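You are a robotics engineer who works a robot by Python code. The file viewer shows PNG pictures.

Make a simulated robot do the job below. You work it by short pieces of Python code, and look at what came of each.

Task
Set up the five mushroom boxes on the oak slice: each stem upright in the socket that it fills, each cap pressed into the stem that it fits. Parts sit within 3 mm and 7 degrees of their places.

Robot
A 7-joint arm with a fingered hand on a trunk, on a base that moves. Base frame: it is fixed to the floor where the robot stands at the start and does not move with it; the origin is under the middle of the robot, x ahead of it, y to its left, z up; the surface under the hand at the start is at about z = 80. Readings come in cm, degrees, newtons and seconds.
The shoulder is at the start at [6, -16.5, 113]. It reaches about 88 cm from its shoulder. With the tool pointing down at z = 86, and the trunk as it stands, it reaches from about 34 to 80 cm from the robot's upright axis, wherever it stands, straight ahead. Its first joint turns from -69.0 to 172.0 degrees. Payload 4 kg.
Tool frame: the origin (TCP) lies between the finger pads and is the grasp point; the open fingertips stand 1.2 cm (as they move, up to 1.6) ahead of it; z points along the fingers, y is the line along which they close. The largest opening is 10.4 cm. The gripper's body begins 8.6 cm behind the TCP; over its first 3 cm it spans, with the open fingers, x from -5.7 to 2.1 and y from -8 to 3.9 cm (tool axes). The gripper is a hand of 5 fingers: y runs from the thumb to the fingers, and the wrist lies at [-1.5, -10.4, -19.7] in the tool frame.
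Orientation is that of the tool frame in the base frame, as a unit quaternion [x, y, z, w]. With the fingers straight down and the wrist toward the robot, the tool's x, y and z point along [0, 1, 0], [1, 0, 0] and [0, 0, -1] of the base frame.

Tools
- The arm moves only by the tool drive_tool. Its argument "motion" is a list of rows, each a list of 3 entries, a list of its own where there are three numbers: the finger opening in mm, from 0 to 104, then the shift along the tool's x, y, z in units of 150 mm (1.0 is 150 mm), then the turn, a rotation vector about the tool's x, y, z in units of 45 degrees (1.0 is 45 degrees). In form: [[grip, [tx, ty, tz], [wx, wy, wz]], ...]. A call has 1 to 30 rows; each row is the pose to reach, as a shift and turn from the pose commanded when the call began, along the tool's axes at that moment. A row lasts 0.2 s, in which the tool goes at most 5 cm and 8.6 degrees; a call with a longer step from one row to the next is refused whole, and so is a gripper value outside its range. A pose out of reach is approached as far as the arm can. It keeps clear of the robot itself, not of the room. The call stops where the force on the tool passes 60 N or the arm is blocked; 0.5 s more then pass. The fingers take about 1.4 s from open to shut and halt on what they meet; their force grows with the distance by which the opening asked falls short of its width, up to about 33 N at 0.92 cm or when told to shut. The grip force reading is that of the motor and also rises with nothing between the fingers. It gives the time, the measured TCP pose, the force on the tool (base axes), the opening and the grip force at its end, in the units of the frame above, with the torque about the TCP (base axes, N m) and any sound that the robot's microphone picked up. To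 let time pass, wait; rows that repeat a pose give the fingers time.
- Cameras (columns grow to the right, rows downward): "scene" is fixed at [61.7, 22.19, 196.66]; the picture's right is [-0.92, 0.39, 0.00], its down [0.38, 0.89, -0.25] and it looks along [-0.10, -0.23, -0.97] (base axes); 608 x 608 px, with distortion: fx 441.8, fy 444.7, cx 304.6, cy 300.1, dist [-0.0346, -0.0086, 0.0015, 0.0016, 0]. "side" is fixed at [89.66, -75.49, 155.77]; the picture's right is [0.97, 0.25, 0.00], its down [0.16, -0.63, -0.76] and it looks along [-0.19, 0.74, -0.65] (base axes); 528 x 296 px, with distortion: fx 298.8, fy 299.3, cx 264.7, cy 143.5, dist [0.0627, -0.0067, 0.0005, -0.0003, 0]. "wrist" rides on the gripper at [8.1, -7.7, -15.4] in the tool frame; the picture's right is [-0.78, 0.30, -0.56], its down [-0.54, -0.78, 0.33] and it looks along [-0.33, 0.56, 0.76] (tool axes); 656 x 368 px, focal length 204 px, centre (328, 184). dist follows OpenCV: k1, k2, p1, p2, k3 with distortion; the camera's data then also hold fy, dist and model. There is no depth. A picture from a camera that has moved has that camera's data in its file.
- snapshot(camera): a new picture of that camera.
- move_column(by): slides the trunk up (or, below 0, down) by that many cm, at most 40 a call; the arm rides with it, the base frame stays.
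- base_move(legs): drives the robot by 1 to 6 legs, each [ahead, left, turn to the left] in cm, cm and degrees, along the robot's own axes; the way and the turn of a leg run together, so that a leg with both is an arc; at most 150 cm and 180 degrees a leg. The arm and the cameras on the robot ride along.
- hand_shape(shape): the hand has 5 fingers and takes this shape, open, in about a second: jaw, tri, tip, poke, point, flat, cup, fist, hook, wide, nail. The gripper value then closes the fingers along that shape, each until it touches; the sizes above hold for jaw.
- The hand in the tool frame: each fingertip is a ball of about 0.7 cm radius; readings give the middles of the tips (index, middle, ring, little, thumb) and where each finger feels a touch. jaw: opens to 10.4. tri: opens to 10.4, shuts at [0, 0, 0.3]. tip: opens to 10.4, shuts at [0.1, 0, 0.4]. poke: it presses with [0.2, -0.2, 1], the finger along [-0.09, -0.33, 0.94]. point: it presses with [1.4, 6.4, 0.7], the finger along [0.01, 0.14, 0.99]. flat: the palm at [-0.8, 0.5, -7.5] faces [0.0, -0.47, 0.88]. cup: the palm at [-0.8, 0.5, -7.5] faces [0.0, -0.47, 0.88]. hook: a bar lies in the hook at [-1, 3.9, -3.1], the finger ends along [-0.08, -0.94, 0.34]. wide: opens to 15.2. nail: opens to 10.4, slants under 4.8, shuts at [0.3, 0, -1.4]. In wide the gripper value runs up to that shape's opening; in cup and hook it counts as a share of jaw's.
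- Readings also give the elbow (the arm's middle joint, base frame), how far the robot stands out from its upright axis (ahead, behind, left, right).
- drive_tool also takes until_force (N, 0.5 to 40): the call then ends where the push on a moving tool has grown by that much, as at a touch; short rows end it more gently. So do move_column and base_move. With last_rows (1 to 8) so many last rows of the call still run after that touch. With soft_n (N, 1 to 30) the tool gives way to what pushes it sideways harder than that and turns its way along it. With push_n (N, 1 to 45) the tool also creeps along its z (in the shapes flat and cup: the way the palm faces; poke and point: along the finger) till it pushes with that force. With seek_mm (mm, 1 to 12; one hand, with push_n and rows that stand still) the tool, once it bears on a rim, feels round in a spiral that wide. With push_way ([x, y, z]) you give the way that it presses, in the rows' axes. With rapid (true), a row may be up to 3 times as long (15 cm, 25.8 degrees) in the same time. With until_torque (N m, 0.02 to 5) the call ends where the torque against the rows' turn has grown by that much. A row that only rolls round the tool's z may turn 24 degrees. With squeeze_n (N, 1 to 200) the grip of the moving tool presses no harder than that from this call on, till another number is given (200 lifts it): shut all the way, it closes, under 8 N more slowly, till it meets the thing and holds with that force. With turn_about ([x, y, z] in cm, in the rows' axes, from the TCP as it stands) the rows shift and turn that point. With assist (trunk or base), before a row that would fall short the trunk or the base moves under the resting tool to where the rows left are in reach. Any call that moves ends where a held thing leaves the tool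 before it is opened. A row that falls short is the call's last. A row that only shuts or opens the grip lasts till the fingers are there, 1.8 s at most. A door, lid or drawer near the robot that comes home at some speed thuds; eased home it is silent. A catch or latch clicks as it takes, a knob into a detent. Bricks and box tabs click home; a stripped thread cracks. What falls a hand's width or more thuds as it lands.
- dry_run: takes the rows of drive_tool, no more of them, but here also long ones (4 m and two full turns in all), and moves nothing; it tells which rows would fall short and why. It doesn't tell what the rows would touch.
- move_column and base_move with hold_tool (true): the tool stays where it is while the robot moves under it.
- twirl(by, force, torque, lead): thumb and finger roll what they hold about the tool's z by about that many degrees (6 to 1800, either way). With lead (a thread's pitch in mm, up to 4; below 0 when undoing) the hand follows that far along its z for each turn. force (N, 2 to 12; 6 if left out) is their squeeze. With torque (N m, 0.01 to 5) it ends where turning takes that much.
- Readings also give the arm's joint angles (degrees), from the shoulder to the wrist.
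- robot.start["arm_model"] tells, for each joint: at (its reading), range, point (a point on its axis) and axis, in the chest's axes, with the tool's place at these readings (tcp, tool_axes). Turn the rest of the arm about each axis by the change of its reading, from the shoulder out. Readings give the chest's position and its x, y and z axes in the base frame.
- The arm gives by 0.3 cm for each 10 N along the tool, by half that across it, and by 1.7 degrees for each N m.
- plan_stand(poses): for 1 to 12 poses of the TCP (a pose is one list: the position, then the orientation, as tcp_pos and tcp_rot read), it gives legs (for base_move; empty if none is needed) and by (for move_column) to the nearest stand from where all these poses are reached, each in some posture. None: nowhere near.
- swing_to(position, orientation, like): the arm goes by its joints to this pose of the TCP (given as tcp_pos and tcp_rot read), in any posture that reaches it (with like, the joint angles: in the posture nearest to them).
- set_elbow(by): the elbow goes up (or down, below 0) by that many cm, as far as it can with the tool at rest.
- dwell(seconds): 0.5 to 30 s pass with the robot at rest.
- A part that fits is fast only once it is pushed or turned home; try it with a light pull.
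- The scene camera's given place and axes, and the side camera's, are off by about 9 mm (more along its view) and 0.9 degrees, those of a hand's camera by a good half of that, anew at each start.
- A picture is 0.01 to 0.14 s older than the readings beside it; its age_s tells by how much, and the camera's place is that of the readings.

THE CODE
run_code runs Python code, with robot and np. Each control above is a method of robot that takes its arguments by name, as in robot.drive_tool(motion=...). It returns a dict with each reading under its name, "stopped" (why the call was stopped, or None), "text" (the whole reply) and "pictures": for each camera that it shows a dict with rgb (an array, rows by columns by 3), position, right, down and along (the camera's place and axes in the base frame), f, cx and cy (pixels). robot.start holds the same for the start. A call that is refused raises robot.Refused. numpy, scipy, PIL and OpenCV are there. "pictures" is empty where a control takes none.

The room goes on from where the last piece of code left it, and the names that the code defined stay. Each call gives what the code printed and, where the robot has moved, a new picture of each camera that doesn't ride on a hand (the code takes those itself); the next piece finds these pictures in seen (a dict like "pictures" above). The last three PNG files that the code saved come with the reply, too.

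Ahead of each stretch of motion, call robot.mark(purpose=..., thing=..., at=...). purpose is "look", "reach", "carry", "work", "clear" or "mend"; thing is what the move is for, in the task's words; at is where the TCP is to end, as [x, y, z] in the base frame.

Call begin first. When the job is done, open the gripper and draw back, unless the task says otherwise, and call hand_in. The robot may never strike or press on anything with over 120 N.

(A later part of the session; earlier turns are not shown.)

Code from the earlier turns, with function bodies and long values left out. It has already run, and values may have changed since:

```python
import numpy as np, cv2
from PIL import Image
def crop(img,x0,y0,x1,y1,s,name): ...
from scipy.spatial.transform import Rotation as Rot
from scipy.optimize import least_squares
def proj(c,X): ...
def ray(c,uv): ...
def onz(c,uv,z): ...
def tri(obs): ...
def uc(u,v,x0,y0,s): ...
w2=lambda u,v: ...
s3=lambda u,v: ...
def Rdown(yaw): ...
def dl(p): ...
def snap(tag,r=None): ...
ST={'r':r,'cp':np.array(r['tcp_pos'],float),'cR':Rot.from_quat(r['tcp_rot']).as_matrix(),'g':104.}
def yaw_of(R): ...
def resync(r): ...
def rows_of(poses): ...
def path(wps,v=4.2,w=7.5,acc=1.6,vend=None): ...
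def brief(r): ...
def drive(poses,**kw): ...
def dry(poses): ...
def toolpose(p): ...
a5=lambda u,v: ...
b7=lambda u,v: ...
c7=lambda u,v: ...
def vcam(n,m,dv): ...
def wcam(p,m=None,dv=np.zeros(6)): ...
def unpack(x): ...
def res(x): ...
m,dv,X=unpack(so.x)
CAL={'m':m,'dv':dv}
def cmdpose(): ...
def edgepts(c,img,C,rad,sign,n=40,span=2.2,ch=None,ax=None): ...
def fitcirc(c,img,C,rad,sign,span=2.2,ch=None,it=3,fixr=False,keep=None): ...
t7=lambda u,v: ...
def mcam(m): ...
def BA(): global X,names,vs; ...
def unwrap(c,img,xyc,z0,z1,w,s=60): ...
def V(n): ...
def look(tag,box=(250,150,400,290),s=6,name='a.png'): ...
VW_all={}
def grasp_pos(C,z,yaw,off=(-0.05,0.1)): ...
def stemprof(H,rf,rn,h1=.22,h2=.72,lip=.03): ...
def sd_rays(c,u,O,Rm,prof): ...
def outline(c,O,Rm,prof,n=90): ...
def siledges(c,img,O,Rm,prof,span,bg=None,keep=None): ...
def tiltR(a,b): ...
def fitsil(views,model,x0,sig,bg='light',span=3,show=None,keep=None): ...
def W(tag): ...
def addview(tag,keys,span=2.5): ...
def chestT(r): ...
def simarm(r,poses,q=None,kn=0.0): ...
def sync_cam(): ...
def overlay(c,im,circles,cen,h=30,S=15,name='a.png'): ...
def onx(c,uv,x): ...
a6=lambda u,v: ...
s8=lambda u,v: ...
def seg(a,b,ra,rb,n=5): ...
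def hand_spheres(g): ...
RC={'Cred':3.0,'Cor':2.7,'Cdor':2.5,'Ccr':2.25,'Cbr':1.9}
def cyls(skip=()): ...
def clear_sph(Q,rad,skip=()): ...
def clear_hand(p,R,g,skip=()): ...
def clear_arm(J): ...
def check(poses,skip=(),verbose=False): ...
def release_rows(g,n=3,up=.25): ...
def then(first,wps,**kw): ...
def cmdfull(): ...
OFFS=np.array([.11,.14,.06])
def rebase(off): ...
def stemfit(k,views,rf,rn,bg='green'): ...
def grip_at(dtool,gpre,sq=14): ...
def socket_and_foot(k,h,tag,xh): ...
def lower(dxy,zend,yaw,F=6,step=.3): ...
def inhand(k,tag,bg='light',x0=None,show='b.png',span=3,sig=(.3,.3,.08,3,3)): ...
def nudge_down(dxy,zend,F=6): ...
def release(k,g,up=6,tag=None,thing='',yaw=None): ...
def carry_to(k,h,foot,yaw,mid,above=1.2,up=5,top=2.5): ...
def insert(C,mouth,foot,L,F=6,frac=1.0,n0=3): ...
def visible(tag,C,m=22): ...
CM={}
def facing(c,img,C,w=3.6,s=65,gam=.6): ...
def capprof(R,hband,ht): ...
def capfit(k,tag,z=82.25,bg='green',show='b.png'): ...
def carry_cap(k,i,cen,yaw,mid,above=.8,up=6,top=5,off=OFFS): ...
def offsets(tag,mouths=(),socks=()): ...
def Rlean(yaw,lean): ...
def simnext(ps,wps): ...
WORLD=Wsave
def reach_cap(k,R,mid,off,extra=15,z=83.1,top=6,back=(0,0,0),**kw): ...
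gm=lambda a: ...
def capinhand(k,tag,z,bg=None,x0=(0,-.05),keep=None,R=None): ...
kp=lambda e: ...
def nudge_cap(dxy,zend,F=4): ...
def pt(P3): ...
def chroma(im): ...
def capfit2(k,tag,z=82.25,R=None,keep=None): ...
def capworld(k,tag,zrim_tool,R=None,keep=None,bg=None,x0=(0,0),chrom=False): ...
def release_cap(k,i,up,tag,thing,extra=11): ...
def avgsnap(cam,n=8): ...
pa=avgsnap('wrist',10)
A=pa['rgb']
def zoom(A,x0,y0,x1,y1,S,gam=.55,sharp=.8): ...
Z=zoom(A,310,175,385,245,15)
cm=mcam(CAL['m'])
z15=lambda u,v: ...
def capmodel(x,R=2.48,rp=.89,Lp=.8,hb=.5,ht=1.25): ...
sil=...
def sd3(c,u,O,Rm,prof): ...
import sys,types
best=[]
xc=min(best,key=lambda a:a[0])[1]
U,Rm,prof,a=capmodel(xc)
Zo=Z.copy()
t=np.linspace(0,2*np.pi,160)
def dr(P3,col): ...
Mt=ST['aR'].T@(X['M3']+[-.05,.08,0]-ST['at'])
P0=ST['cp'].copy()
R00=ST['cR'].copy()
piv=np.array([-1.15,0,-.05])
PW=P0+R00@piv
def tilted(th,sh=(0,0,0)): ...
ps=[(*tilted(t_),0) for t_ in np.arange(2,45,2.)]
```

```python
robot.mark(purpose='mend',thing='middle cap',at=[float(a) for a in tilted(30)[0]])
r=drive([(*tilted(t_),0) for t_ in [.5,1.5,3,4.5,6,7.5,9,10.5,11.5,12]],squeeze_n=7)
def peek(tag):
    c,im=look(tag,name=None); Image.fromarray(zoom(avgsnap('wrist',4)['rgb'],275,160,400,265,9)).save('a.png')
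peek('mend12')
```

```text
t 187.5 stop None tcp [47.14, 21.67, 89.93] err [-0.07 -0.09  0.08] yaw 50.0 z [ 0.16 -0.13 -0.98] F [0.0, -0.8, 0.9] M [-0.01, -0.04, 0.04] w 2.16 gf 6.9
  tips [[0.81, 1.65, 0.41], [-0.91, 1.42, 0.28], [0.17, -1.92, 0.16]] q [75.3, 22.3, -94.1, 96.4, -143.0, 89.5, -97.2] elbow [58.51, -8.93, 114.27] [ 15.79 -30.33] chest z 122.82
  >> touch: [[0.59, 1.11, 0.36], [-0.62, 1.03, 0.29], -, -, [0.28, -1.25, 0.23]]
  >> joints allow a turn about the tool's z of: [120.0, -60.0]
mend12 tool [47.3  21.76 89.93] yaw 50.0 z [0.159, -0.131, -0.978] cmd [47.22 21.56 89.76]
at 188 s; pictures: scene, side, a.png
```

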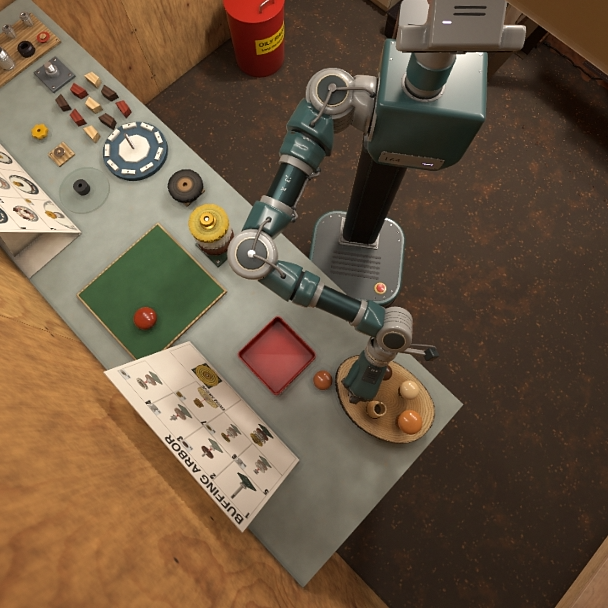

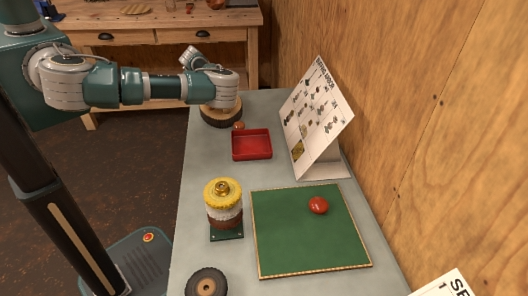

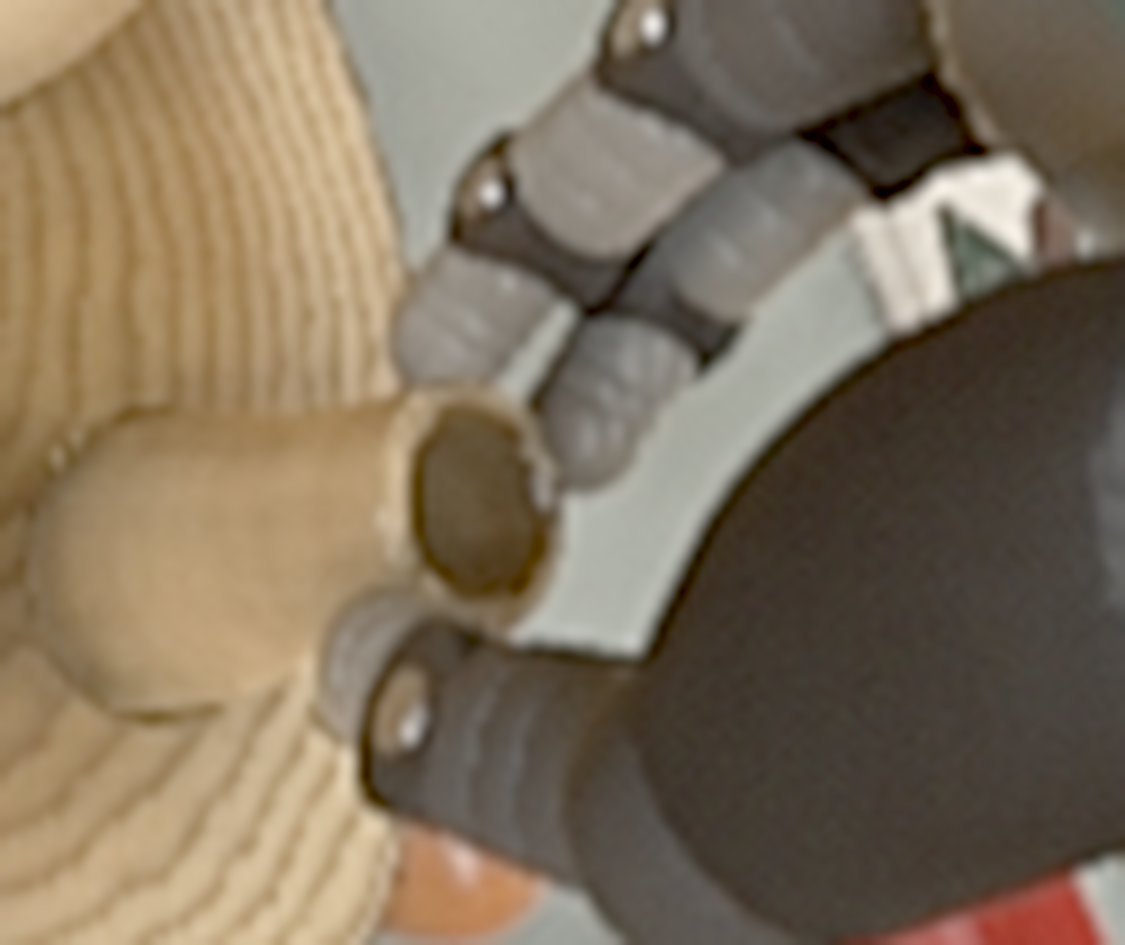

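```python
sa_=avgsnap('scene',5); sb_=avgsnap('side',5)
Image.fromarray(zoom(sa_['rgb'],295,350,365,410,15,gam=.8,sharp=.4)).save('a.png')
Image.fromarray(zoom(sb_['rgb'],215,105,275,150,18,gam=.8,sharp=.4)).save('b.png')
Image.fromarray(zoom(avgsnap('wrist',4)['rgb'],260,200,400,310,8,gam=.8,sharp=.3)).save('c.png')
```

```text
at 188 s; pictures: a.png, b.png, c.png
```

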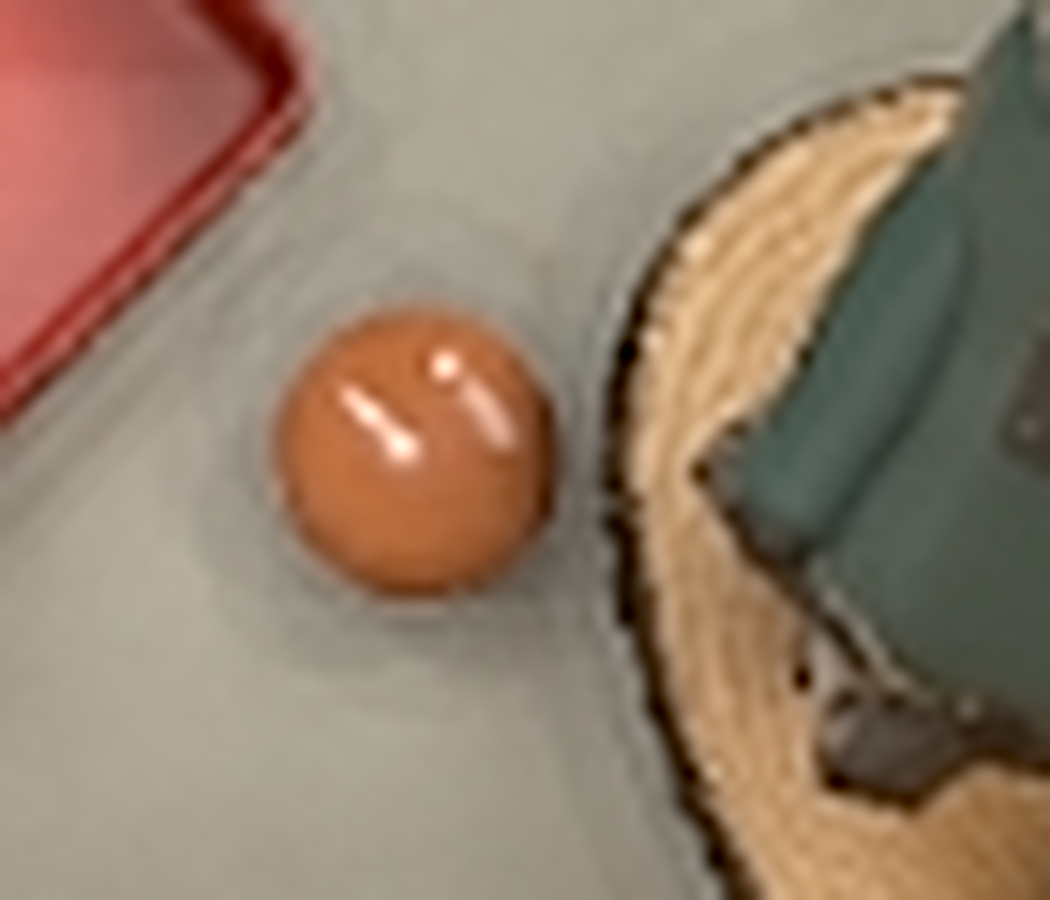

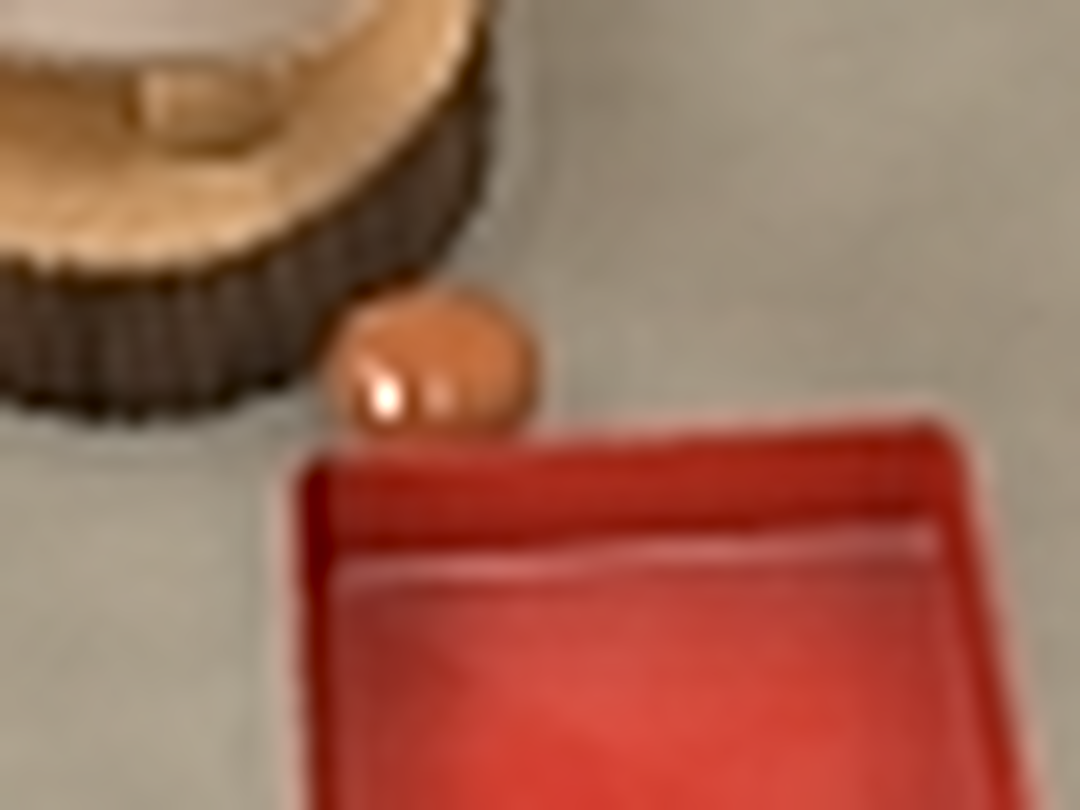

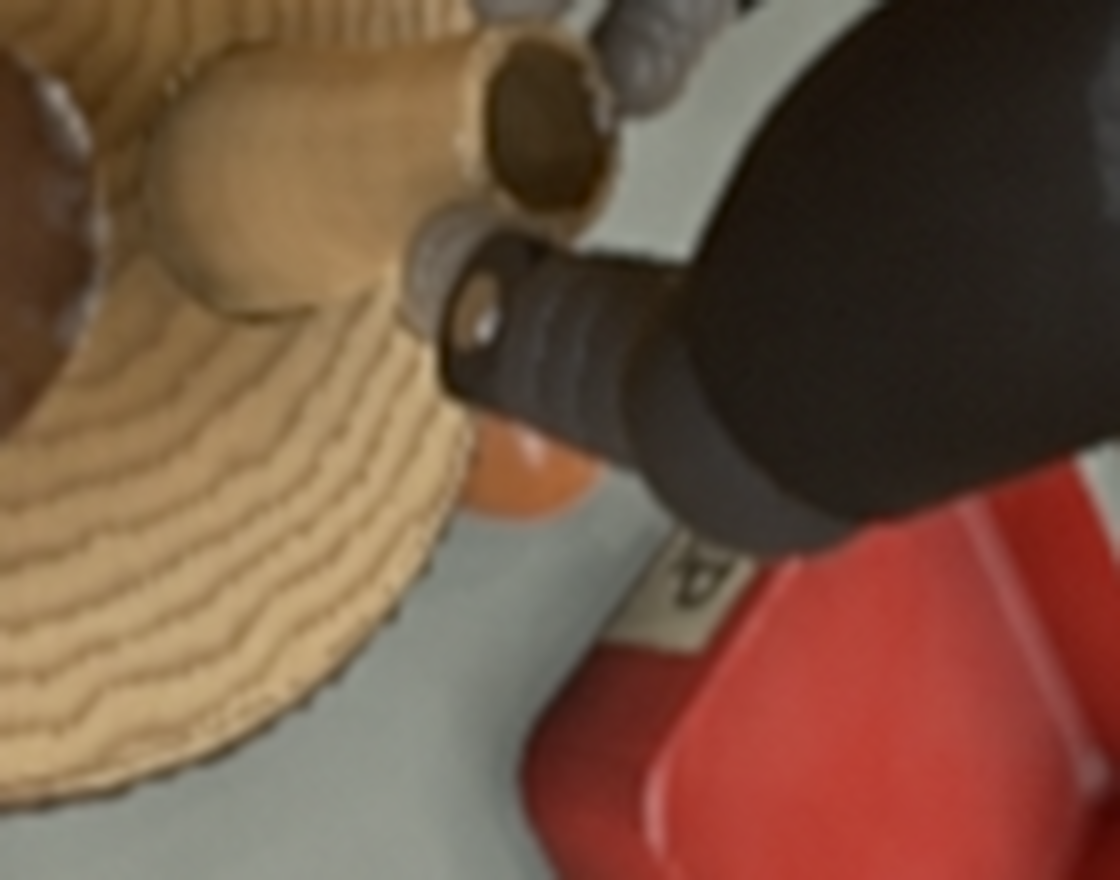

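```python
csn,csd=V('scene')[0],V('side')[0]
Cq,rr=tri([(csn,uc(417,454,295,350,15)),(csd,uc(432,362,215,105,18))]); print('cap',Cq,dl(Cq),rr,'(on the mat the same method gave z 83.1)')
print('cap by scene ray at z 82.6',onz(csn,uc(417,454,295,350,15),82.6))
TR=[tri([(csn,w2(*a)),(csd,s3(*b))])[0] for a,b in [((632,713),(694,391)),((555,790),(806,386)),((478,711),(817,470)),((556,633),(698,480))]]
for t_ in TR: print('tray rim corner',t_,dl(t_))
SE=onz(csn,[uc(u,v,325,340,8) for u,v in [(330,112),(200,135),(120,200),(85,290),(88,380),(120,480),(175,580),(260,690)]],84.8); print(SE, np.linalg.norm(SE[:,:2]-Cq[:2],axis=1))
# table height from the slice's foot and the tray
c,im=W('mend12'); print('mouth',fitcirc(c,im,X['M3'],.94,1,span=4),X['M3'])
def clear_low(p,R,g):
    S=hand_spheres(g); Q=p+S[:,:3]@R.T; out=[]
    se=np.concatenate([np.linspace(a,b,15) for a,b in zip(SE[:-1],SE[1:])]); te=np.concatenate([np.linspace(a,b,40) for a,b in zip(TR,TR[1:]+TR[:1])])
    for E,zt in ((se,84.8),(te,np.mean([t_[2] for t_ in TR]))):
        h=np.linalg.norm(Q[:,None,:2]-E[None,:,:2],axis=2).min(1); out.append(round(float((np.hypot(h,np.maximum(Q[:,2]-zt,0))-S[:,3]).min()),1))
    return out
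for y in range(20,91,10): print(y,clear_low(np.r_[Cq[:2],82.6],Rdown(y),64),clear_hand(np.r_[Cq[:2],82.6],Rdown(y),64,('Cdor',)))
```

```text
cap [53.86 17.41 82.11] [21.41 -4.18] [array([ 0.15, -0.13]), array([0.13, 0.01])] (on the mat the same method gave z 83.1)
cap by scene ray at z 82.6 [[53.95 17.45 82.6 ]]
tray rim corner [52.99 11.32 83.7 ] [18.31 -9.49]
tray rim corner [66.38 16.44 83.43] [32.64 -9.8 ]
tray rim corner [71.56  2.9  81.54] [ 32.34 -24.29]
tray rim corner [58.1  -2.62 81.61] [ 17.79 -24.33]
[[41.19 15.96 84.8 ]
 [45.32 14.97 84.8 ]
 [48.53 15.82 84.8 ]
 [50.71 17.94 84.8 ]
 [51.78 20.51 84.8 ]
 [52.13 23.69 84.8 ]
 [51.82 27.12 84.8 ]
 [50.79 31.15 84.8 ]] [12.76  8.88  5.57  3.19  3.73  6.51  9.92 14.08]
mouth (array([47.17, 21.77, 90.12]), np.float64(0.9749335119693147), np.float64(0.022076814638548492), 35) [47.07 21.59 90.12]
20 [-0.4, 3.4] (2.9, 'S3')
30 [0.3, 3.7] (3.8, 'S3')
40 [1.2, 3.3] (4.6, 'S3')
50 [2.0, 2.6] (5.2, 'S3')
60 [2.5, 1.9] (5.0, 'S3')
70 [1.8, 1.4] (4.5, 'S3')
80 [1.0, 0.9] (3.9, 'S3')
90 [0.1, 0.6] (3.2, 'S3')
at 188 s; pictures: none, as the robot has not moved
```

```python
za=ST['at'].copy(); rebase(OFFS); p0=ST['cp'].copy()
CM['Cdor'][:2]=[53.93,17.44]; WORLD['Cdor']=np.r_[53.93,17.44,82.4]
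g=np.r_[CM['Cdor'][:2],86.0]
ps=then([(p0,ST['cR'],44)]*2,[(p0+[0,0,3],Rlean(50,6),50),(np.r_[51,19.2,94],53,60),(g+[0,0,4],55,64),(g,55,64)],v=2.6,acc=1.2,vend=.6)
print([clear_hand(p,R,gg,('Cdor',)) for p,R,gg in ps]); check(ps,('Cdor','S3'))
```

```text
[(0.6, 'S3'), (0.6, 'S3'), (0.7, 'S3'), (1.7, 'S3'), (3.2, 'S3'), (4.6, 'S3'), (5.5, 'S3'), (6.2, 'S3'), (6.2, 'S3'), (5.9, 'S3'), (5.9, 'S3'), (5.9, 'S3')]
12 rows; hand (2.5, 'S1') row 0 arm (8.2, 'nut') row 11 ik err 0.00 joint margins [94. 46. 53. 37. 18. 26. 68.] end q [  69.   42.  -92.  103. -146.   66. -102.] elbow z 113
at 188 s; pictures: scene, side
```

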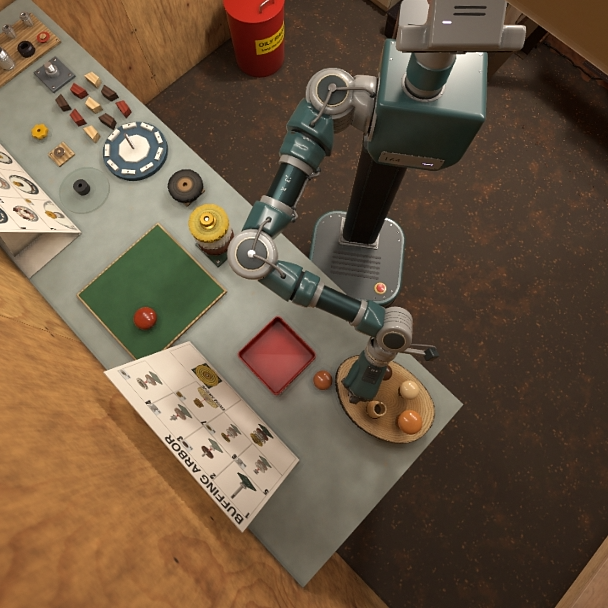

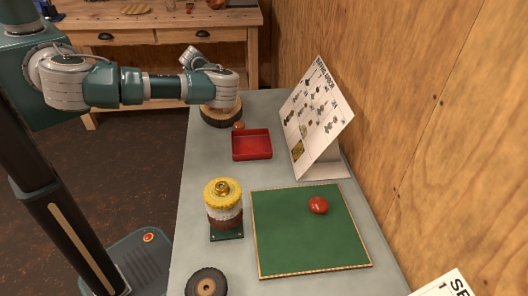

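```python
robot.mark(purpose='mend',thing='dark orange cap',at=[53.93,17.44,86.0])
r=drive(ps)
c,im=look('fall1',box=(170,60,470,340),s=3,name='a.png')
from PIL import Image
Image.fromarray(im).resize((1312,736)).save('b.png')
```

```text
t 191.3 stop None tcp [53.87, 17.25, 86.02] err [-0.06 -0.19  0.02] yaw 55.0 z [-0.01 -0.   -1.  ] F [1.1, 0.0, 1.3] M [-0.02, -0.01, -0.02] w 6.19 gf 0.0
  tips [[0.96, 3.92, 0.4], [-0.95, 3.9, 0.44], [-0.04, -3.9, 0.21]] q [68.8, 41.6, -92.0, 103.4, -146.6, 67.2, -101.1] elbow [64.13, -19.62, 113.03] [ 16.96 -42.35] chest z 122.82
  >> joints allow a turn about the tool's z of: [310.0, -50.0]
fall1 tool [54.09 17.4  85.99] yaw 54.9 z [-0.003, 0.0, -1.0] cmd [53.82 17.3  85.9 ]
at 191 s; pictures: scene, side, a.png, b.png
```

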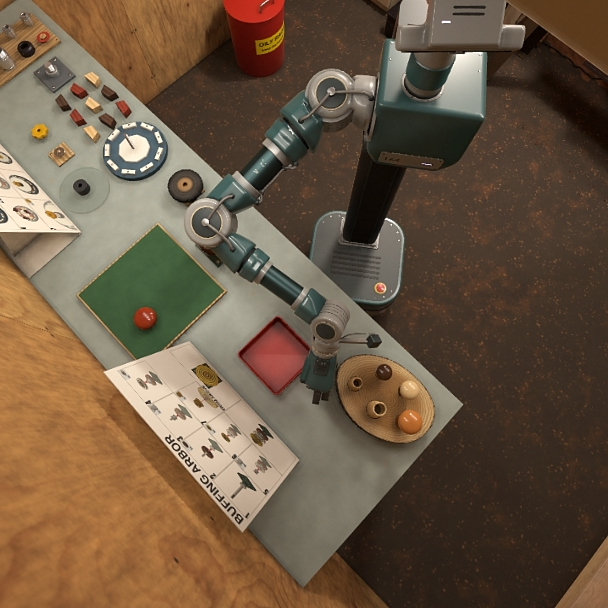

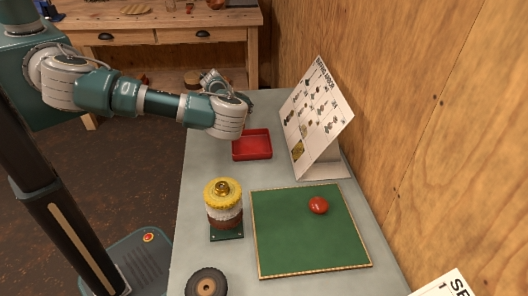

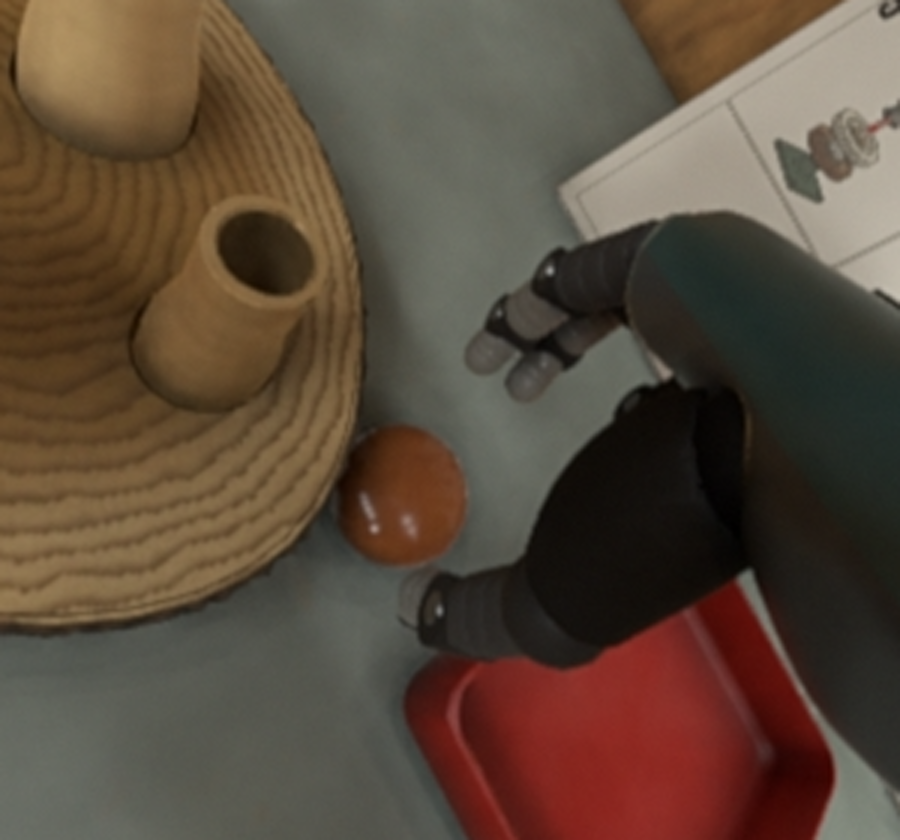

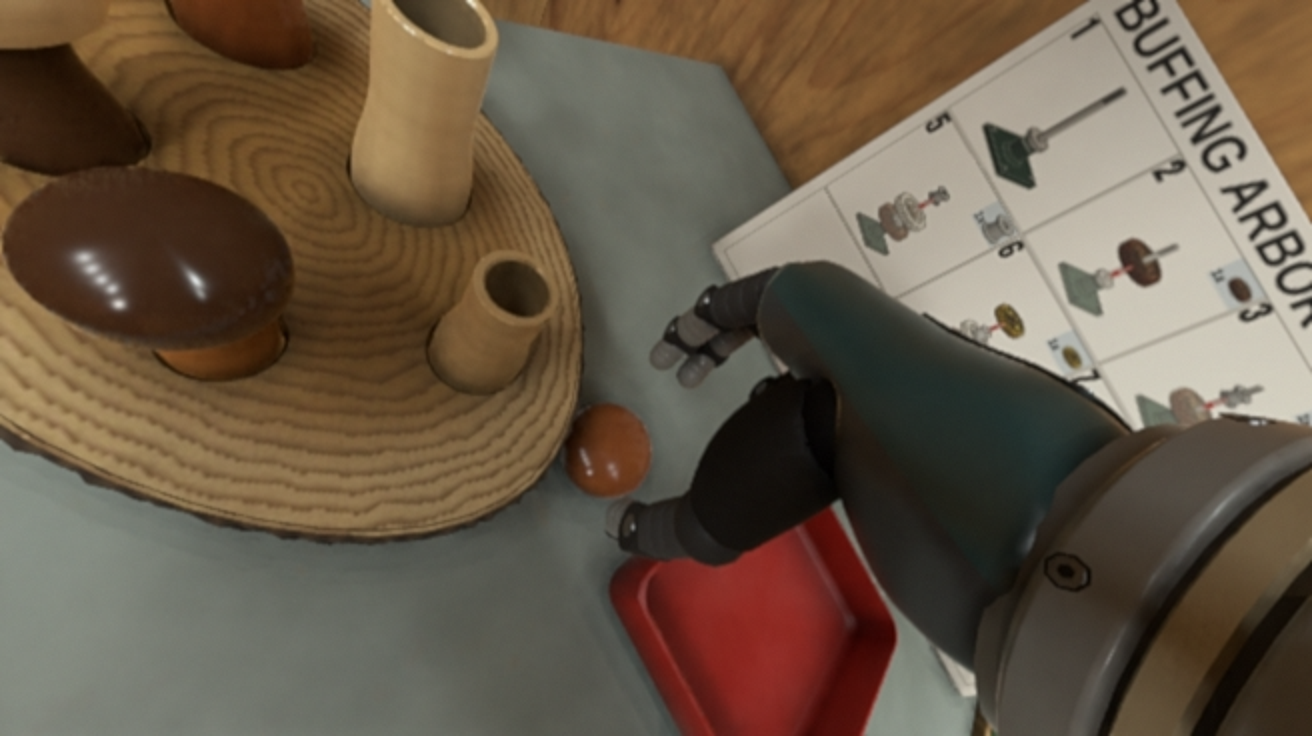

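```python
print(list(VW_all.keys())[-12:])
o=offsets('fall1',mouths=('M3',),socks=('H3',))
print(CM,RC,OFFS)
```

```text
['inM5', 'inM5b', 'pressM5', 'relM5', 'atCdor', 'gripCdor', 'rimM3', 'inM3', 'pressM3', 'pop1', 'mend12', 'fall1']
M3 d [0.14 0.   0.  ] r 0.95 e 0.009 n 40
H3 d [ 0.08 -0.07  0.  ] e 0.024 n 18
{'Cred': array([ 90.82, -16.02,  82.39,   2.98,   0.6 ,   1.9 ]), 'Cor': array([ 81.5 , -29.26,  82.31,   2.82,   0.22,   2.21]), 'Cdor': array([53.93, 17.44, 82.05,  2.49,  1.11,  0.79]), 'Ccr': array([ 78.07, -15.47,  82.38,   2.21,   0.94,   1.11]), 'Cbr': array([ 75.67, -24.14,  82.68,   2.  ,   0.41,   0.37])} {'Cred': np.float64(2.981433935036738), 'Cor': 2.76, 'Cdor': 2.48, 'Ccr': 2.23, 'Cbr': 1.93} [0.11 0.14 0.06]
at 191 s; pictures: none, as the robot has not moved
```

```python
R=RC['Cdor']
def fitc(tags,zs,show='b.png',Rs=.03):
    vs=[(W(t)[0],chroma(W(t)[1])) for t in tags]
    mod=lambda x:(np.r_[x[:3]],np.eye(3),capprof(x[3],.88,R*.5))
    x,so,n=fitsil(vs,mod,[53.93,17.44,81.7,R],[.5,.5,zs,Rs],bg=None,show=show,span=3)
    print(tags,x,n,'res %.2f'%(np.median(np.abs(so.fun))*.4)); return x
x=fitc(['fall1'],.01,'a.png')
x=fitc(['fall1'],.5,None,.01)
x=fitc(['mend12','fall1'],.5)
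for t in ['mend12','fall1']: print(toolpose(VW_all[t])[0],W(t)[0]['t'])
```

```text
['fall1'] [53.62 17.32 81.7   2.3 ] [85] res 0.29
['fall1'] [54.39 17.48 80.34  2.48] [87] res 0.30
['mend12', 'fall1'] [54.01 17.4  81.    2.4 ] [36, 86] res 0.36
[47.3  21.76 89.93] [ 34.03  22.38 103.02]
[54.09 17.4  85.99] [ 43.27  15.22 101.02]
at 191 s; pictures: a.png, b.png
```

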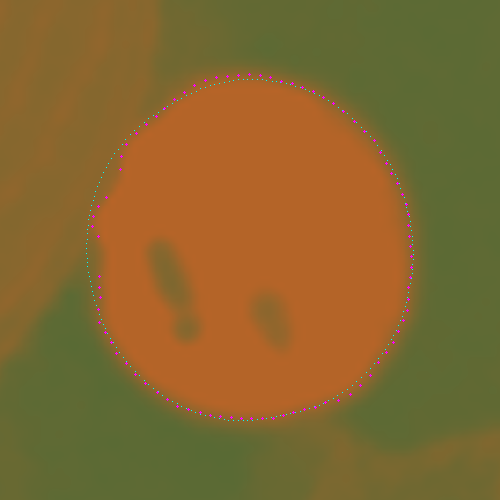

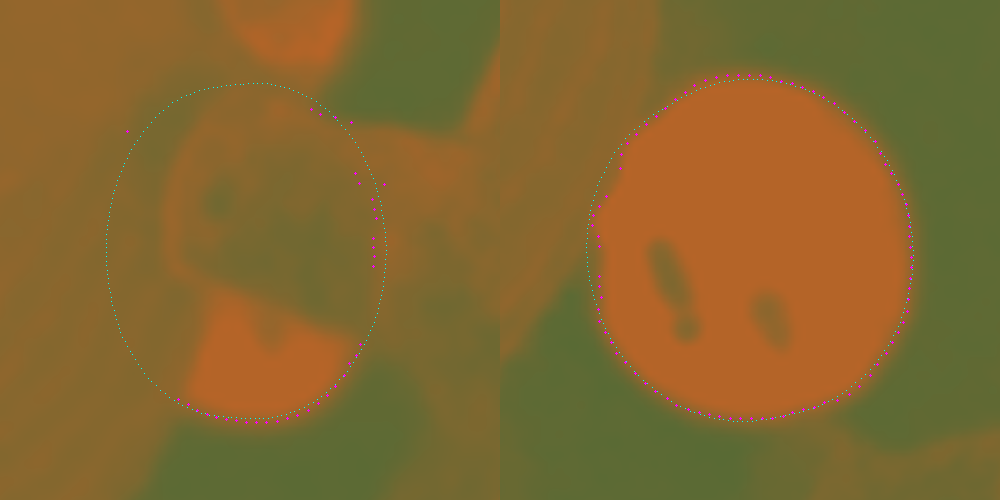

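```python
c,im=W('fall1')
u0=proj(c,np.array([53.9,17.4,82.0]))[0]; print(u0)
crop(im,280,195,335,255,14,'a.png')
keep=lambda u:(u[...,0]-u0[0])>-11
for src,nm in ((im,'raw'),(chroma(im),'chr')):
  for z0,zs,Rs in ((81.7,.01,.3),(81.0,.8,.005)):
    mod=lambda x:(np.r_[x[:3]],np.eye(3),capprof(x[3],.88,R*.5))
    x,so,n=fitsil([(c,src)],mod,[53.93,17.44,z0,R],[.8,.5,zs,Rs],bg=None,show='b.png' if nm=='raw' else None,span=3,keep=keep)
    print(nm,x,n,'res %.2f'%(np.median(np.abs(so.fun))*.4))
print([np.round(t,2) for t in TR]); print(np.round(SE,2))
```

```text
[304.66 223.86]
raw [53.59 17.33 81.7   2.32] [58] res 0.15
raw [54.29 17.47 80.48  2.48] [58] res 0.15
chr [53.59 17.34 81.7   2.32] [58] res 0.19
chr [54.3  17.49 80.46  2.48] [58] res 0.17
[array([52.99, 11.32, 83.7 ]), array([66.38, 16.44, 83.43]), array([71.56,  2.9 , 81.54]), array([58.1 , -2.62, 81.61])]
[[41.19 15.96 84.8 ]
 [45.32 14.97 84.8 ]
 [48.53 15.82 84.8 ]
 [50.71 17.94 84.8 ]
 [51.78 20.51 84.8 ]
 [52.13 23.69 84.8 ]
 [51.82 27.12 84.8 ]
 [50.79 31.15 84.8 ]]
at 191 s; pictures: a.png, b.png
```

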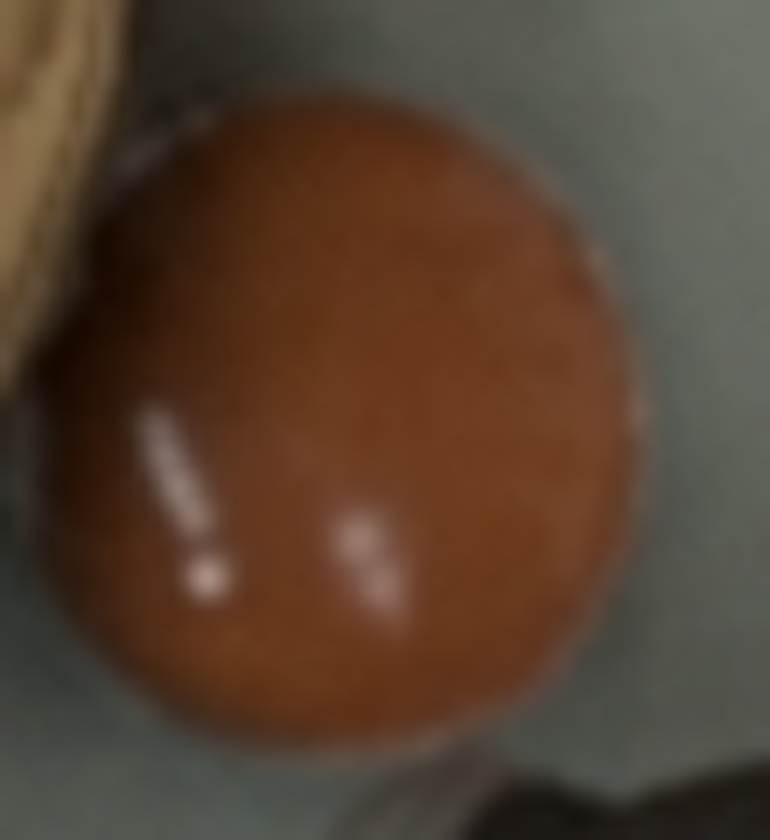

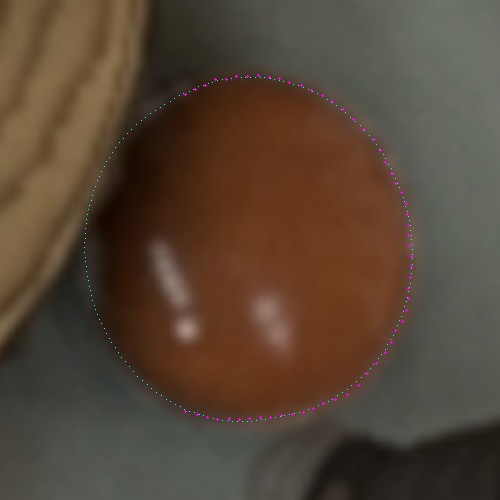

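```python
def ortho(tag,x0,x1,y0,y1,z,s=10):
    c,im=W(tag); xs=np.arange(x0,x1,1/s); ys=np.arange(y1,y0,-1/s); Xg,Yg=np.meshgrid(xs,ys)
    u=proj(c,np.c_[Xg.ravel(),Yg.ravel(),np.full(Xg.size,z)]).astype(np.float32)
    return cv2.remap(np.ascontiguousarray(im),u[:,0].reshape(Xg.shape),u[:,1].reshape(Xg.shape),cv2.INTER_CUBIC)
tags=['fall1','mend12','pop1','relM5','rimM3']
for t in tags: print(t,W(t)[0]['t'])
Image.fromarray(np.vstack([np.hstack([ortho(t,30,75,-5,55,80.5,8) for t in tags[:3]]),np.hstack([ortho(t,30,75,-5,55,80.5,8) for t in tags[2:]])])).save('a.png')
print(list(VW_all.keys()))
```

```text
fall1 [ 43.27  15.22 101.02]
mend12 [ 34.03  22.38 103.02]
pop1 [ 36.16  20.54 105.07]
relM5 [ 28.86  20.36 111.32]
rimM3 [ 36.3   20.48 107.06]
['atS5', 'gripS5', 'overH5', 'rimH5', 'inH5', 'inH5b', 'inH5c', 'relS5', 'atS3', 'gripS3', 'rimH3', 'inH3', 'relS3', 'atS2', 'gripS2', 'rimH2', 'inH2', 'inH2b', 'relS2', 'atS1', 'gripS1', 'rimH1', 'inH1', 'relS1', 'atS4', 'gripS4', 'overH4', 'inH4', 'relS4', 'atCcr', 'gripCcr', 'rimM4', 'inM4', 'pressM4', 'relM4', 'atCor', 'gripCor', 'liftCor', 'slipCor', 'atCor2', 'gripCor2', 'rimM2', 'inM2', 'inM2b', 'pressM2', 'relM2', 'overCbr', 'atCbr', 'gripCbr', 'rimM5', 'inM5', 'inM5b', 'pressM5', 'relM5', 'atCdor', 'gripCdor', 'rimM3', 'inM3', 'pressM3', 'pop1', 'mend12', 'fall1']
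at 191 s; pictures: a.png
```

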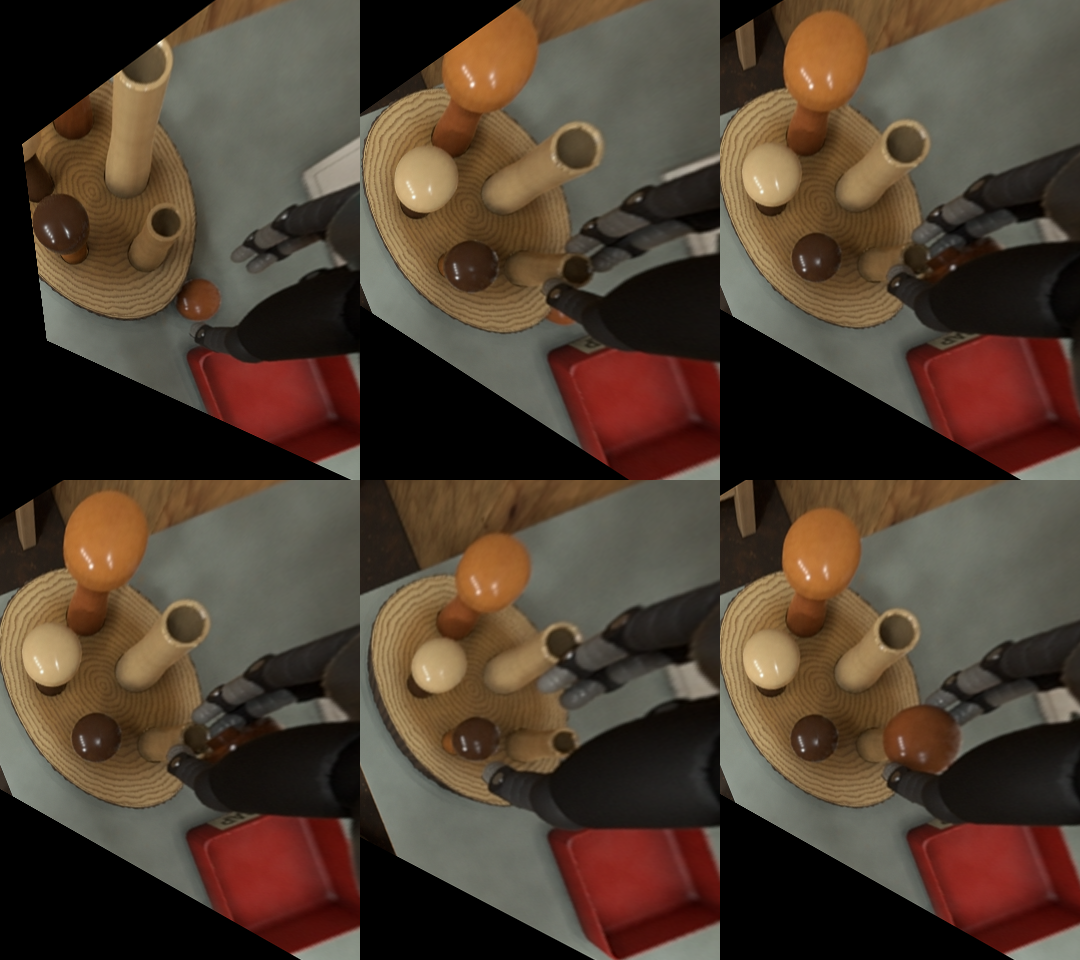

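```python
from scipy import ndimage as ndi
def edgepos(tag,z):
    A=ortho(tag,56,70,44,58,z,10).astype(float); v=A[...,0]-A[...,2]; out=[]
    ok=A.sum(2)>20
    for j in range(5,A.shape[1]-5,10):
        col=ndi.gaussian_filter1d(v[:,j-4:j+5].mean(1),2); g=-np.gradient(col); g[~ndi.binary_erosion(ok[:,j],iterations=6)]=0
        i=np.argmax(g); w=g[max(i-4,0):i+5].clip(0); out.append(58-((np.arange(max(i-4,0),max(i-4,0)+len(w))*w).sum()/max(w.sum(),1e-6))/10 if g[i]>1.5 else np.nan)
    return np.array(out)
for t in ['fall1','mend12','pop1','rimM3','relM5','relM4','relM2','inH5','inH3','inH1','relS1','relS2','inH2']:
    print(t,W(t)[0]['t'],[np.round(edgepos(t,z)[[2,6,10]],2).tolist() for z in (80,81)])
def ncc(a,b):
    f=lambda A:ndi.gaussian_filter(A.astype(float).mean(2),3)-ndi.gaussian_filter(A.astype(float).mean(2),20)
    a,b=f(a),f(b); return np.corrcoef(a.ravel(),b.ravel())[0,1]
for t in ['relM5','relM4','relM2']:
    print(t,[(z,round(ncc(ortho('fall1',60,68,36,46,z),ortho(t,60,68,36,46,z)),2)) for z in np.arange(78.5,82.6,.5)])
```

```text
fall1 [ 43.27  15.22 101.02] [[52.8, 54.39, 55.99], [51.3, 52.9, 54.5]]
mend12 [ 34.03  22.38 103.02] [[52.41, 54.09, 55.69], [51.58, 53.2, 54.8]]
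pop1 [ 36.16  20.54 105.07] [[52.6, 54.2, 55.8], [51.69, 53.29, 54.91]]
rimM3 [ 36.3   20.48 107.06] [[52.6, 54.21, 55.89], [51.79, 53.39, 55.0]]
relM5 [ 28.86  20.36 111.32] [[52.59, 54.11, 55.71], [51.9, 53.5, 55.19]]
relM4 [ 30.83  18.76 111.83] [[nan, nan, nan], [nan, nan, nan]]
relM2 [ 29.41  37.21 112.78] [[52.41, 54.09, 55.71], [52.31, 53.99, 55.61]]
inH5 [ 30.05  17.25 103.86] [[52.69, 54.3, 55.99], [51.69, 53.29, 54.8]]
inH3 [ 36.91  16.77 104.28] [[52.71, 54.3, 56.0], [51.6, 53.21, 54.89]]
inH1 [ 34.79  24.53 106.14] [[52.51, 54.11, 55.71], [51.8, 53.39, 55.01]]
relS1 [ 35.28  24.37 111.9 ] [[52.5, 54.1, 55.99], [51.9, 53.49, 55.7]]
relS2 [ 29.98  29.35 110.98] [[nan, nan, nan], [nan, nan, nan]]
inH2 [ 29.45  28.72 105.53] [[nan, nan, nan], [nan, nan, nan]]
relM5 [(np.float64(78.5), np.float64(-0.06)), (np.float64(79.0), np.float64(0.02)), (np.float64(79.5), np.float64(0.13)), (np.float64(80.0), np.float64(0.27)), (np.float64(80.5), np.float64(0.39)), (np.float64(81.0), np.float64(0.44)), (np.float64(81.5), np.float64(0.43)), (np.float64(82.0), np.float64(0.38)), (np.float64(82.5), np.float64(0.31))]
relM4 [(np.float64(78.5), np.float64(0.08)), (np.float64(79.0), np.float64(0.15)), (np.float64(79.5), np.float64(0.17)), (np.float64(80.0), np.float64(0.16)), (np.float64(80.5), np.float64(0.14)), (np.float64(81.0), np.float64(0.14)), (np.float64(81.5), np.float64(0.17)), (np.float64(82.0), np.float64(0.18)), (np.float64(82.5), np.float64(0.18))]
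relM2 [(np.float64(78.5), np.float64(-0.07)), (np.float64(79.0), np.float64(-0.11)), (np.float64(79.5), np.float64(-0.1)), (np.float64(80.0), np.float64(-0.02)), (np.float64(80.5), np.float64(0.08)), (np.float64(81.0), np.float64(0.16)), (np.float64(81.5), np.float64(0.21)), (np.float64(82.0), np.float64(0.28)), (np.float64(82.5), np.float64(0.31))]
at 191 s; pictures: none, as the robot has not moved
```

```python
CM['Cdor'][:3]=[54.12,17.44,80.85]; WORLD['Cdor']=np.array([54.12,17.44,81.4])
for z in (84,82,81.6,81.2):
    p=np.array([54.12,17.44,z]); print(z,clear_hand(p,Rdown(55),64,('Cdor',)),clear_low(p,Rdown(55),64))
# bench edge: least scatter
ts=['fall1','mend12','pop1','rimM3','relM5','relM2','inH5','inH3','inH1']
for z in (79.9,80.1,80.3,80.5): print(z,np.nanstd([np.nanmean(edgepos(t,z)[[2,4,6,8,10]]) for t in ts]).round(3))
```

```text
84 (5.9, 'S3') [2.7, 2.6]
82 (5.1, 'S3') [2.5, 2.0]
81.6 (4.9, 'S3') [2.5, 1.8]
81.2 (4.8, 'S3') [2.4, 1.8]
79.9 0.138
80.1 0.082
80.3 0.067
80.5 0.115
at 191 s; pictures: none, as the robot has not moved
```

```python
rebase(np.array([.27,.1,.09]))
g=np.array([54.12,17.44,81.8])
ps=path([(g,55,64)],vend=.5)
robot.mark(purpose='mend',thing='dark orange cap',at=[54.12,17.44,81.7])
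r=drive(ps,until_force=3)
c,im=look('atCdor2',box=(250,150,400,290),s=6,name='a.png')
vs=[W('fall1'),W('atCdor2')]
mod=lambda x:(np.r_[x[:3]],np.eye(3),capprof(x[3],.88,R*.5))
x,so,n=fitsil(vs,mod,[54.12,17.44,80.85,R],[.5,.5,.6,.05],bg=None,show='b.png',span=3); print(x,n,np.median(np.abs(so.fun))*.4)
print('rim centre in tool',ST['aR'].T@(x[:3]+[0,0,.43]-ST['at']))
```

```text
t 193.4 stop None tcp [53.75, 17.24, 81.95] err [-0.37 -0.2   0.15] yaw 55.0 z [-0. -0. -1.] F [0.5, 0.2, 0.3] M [0.01, 0.0, 0.03] w 6.19 gf 0.1
  tips [[0.96, 3.92, 0.4], [-0.95, 3.9, 0.44], [-0.04, -3.9, 0.21]] q [65.0, 39.8, -93.5, 99.3, -150.9, 63.7, -99.3] elbow [63.32, -19.22, 111.16] [ 16.36 -41.67] chest z 122.82
  >> joints allow a turn about the tool's z of: [330.0, -50.0]
atCdor2 tool [53.74 17.42 81.94] yaw 54.9 z [-0.003, -0.002, -1.0] cmd [53.82 17.3  81.8 ]
[54.38 17.49 80.3   2.51] [86, 81] 0.30019804663412863
rim centre in tool [-0.48  0.43  1.21]
at 193 s; pictures: scene, side, a.png, b.png
```

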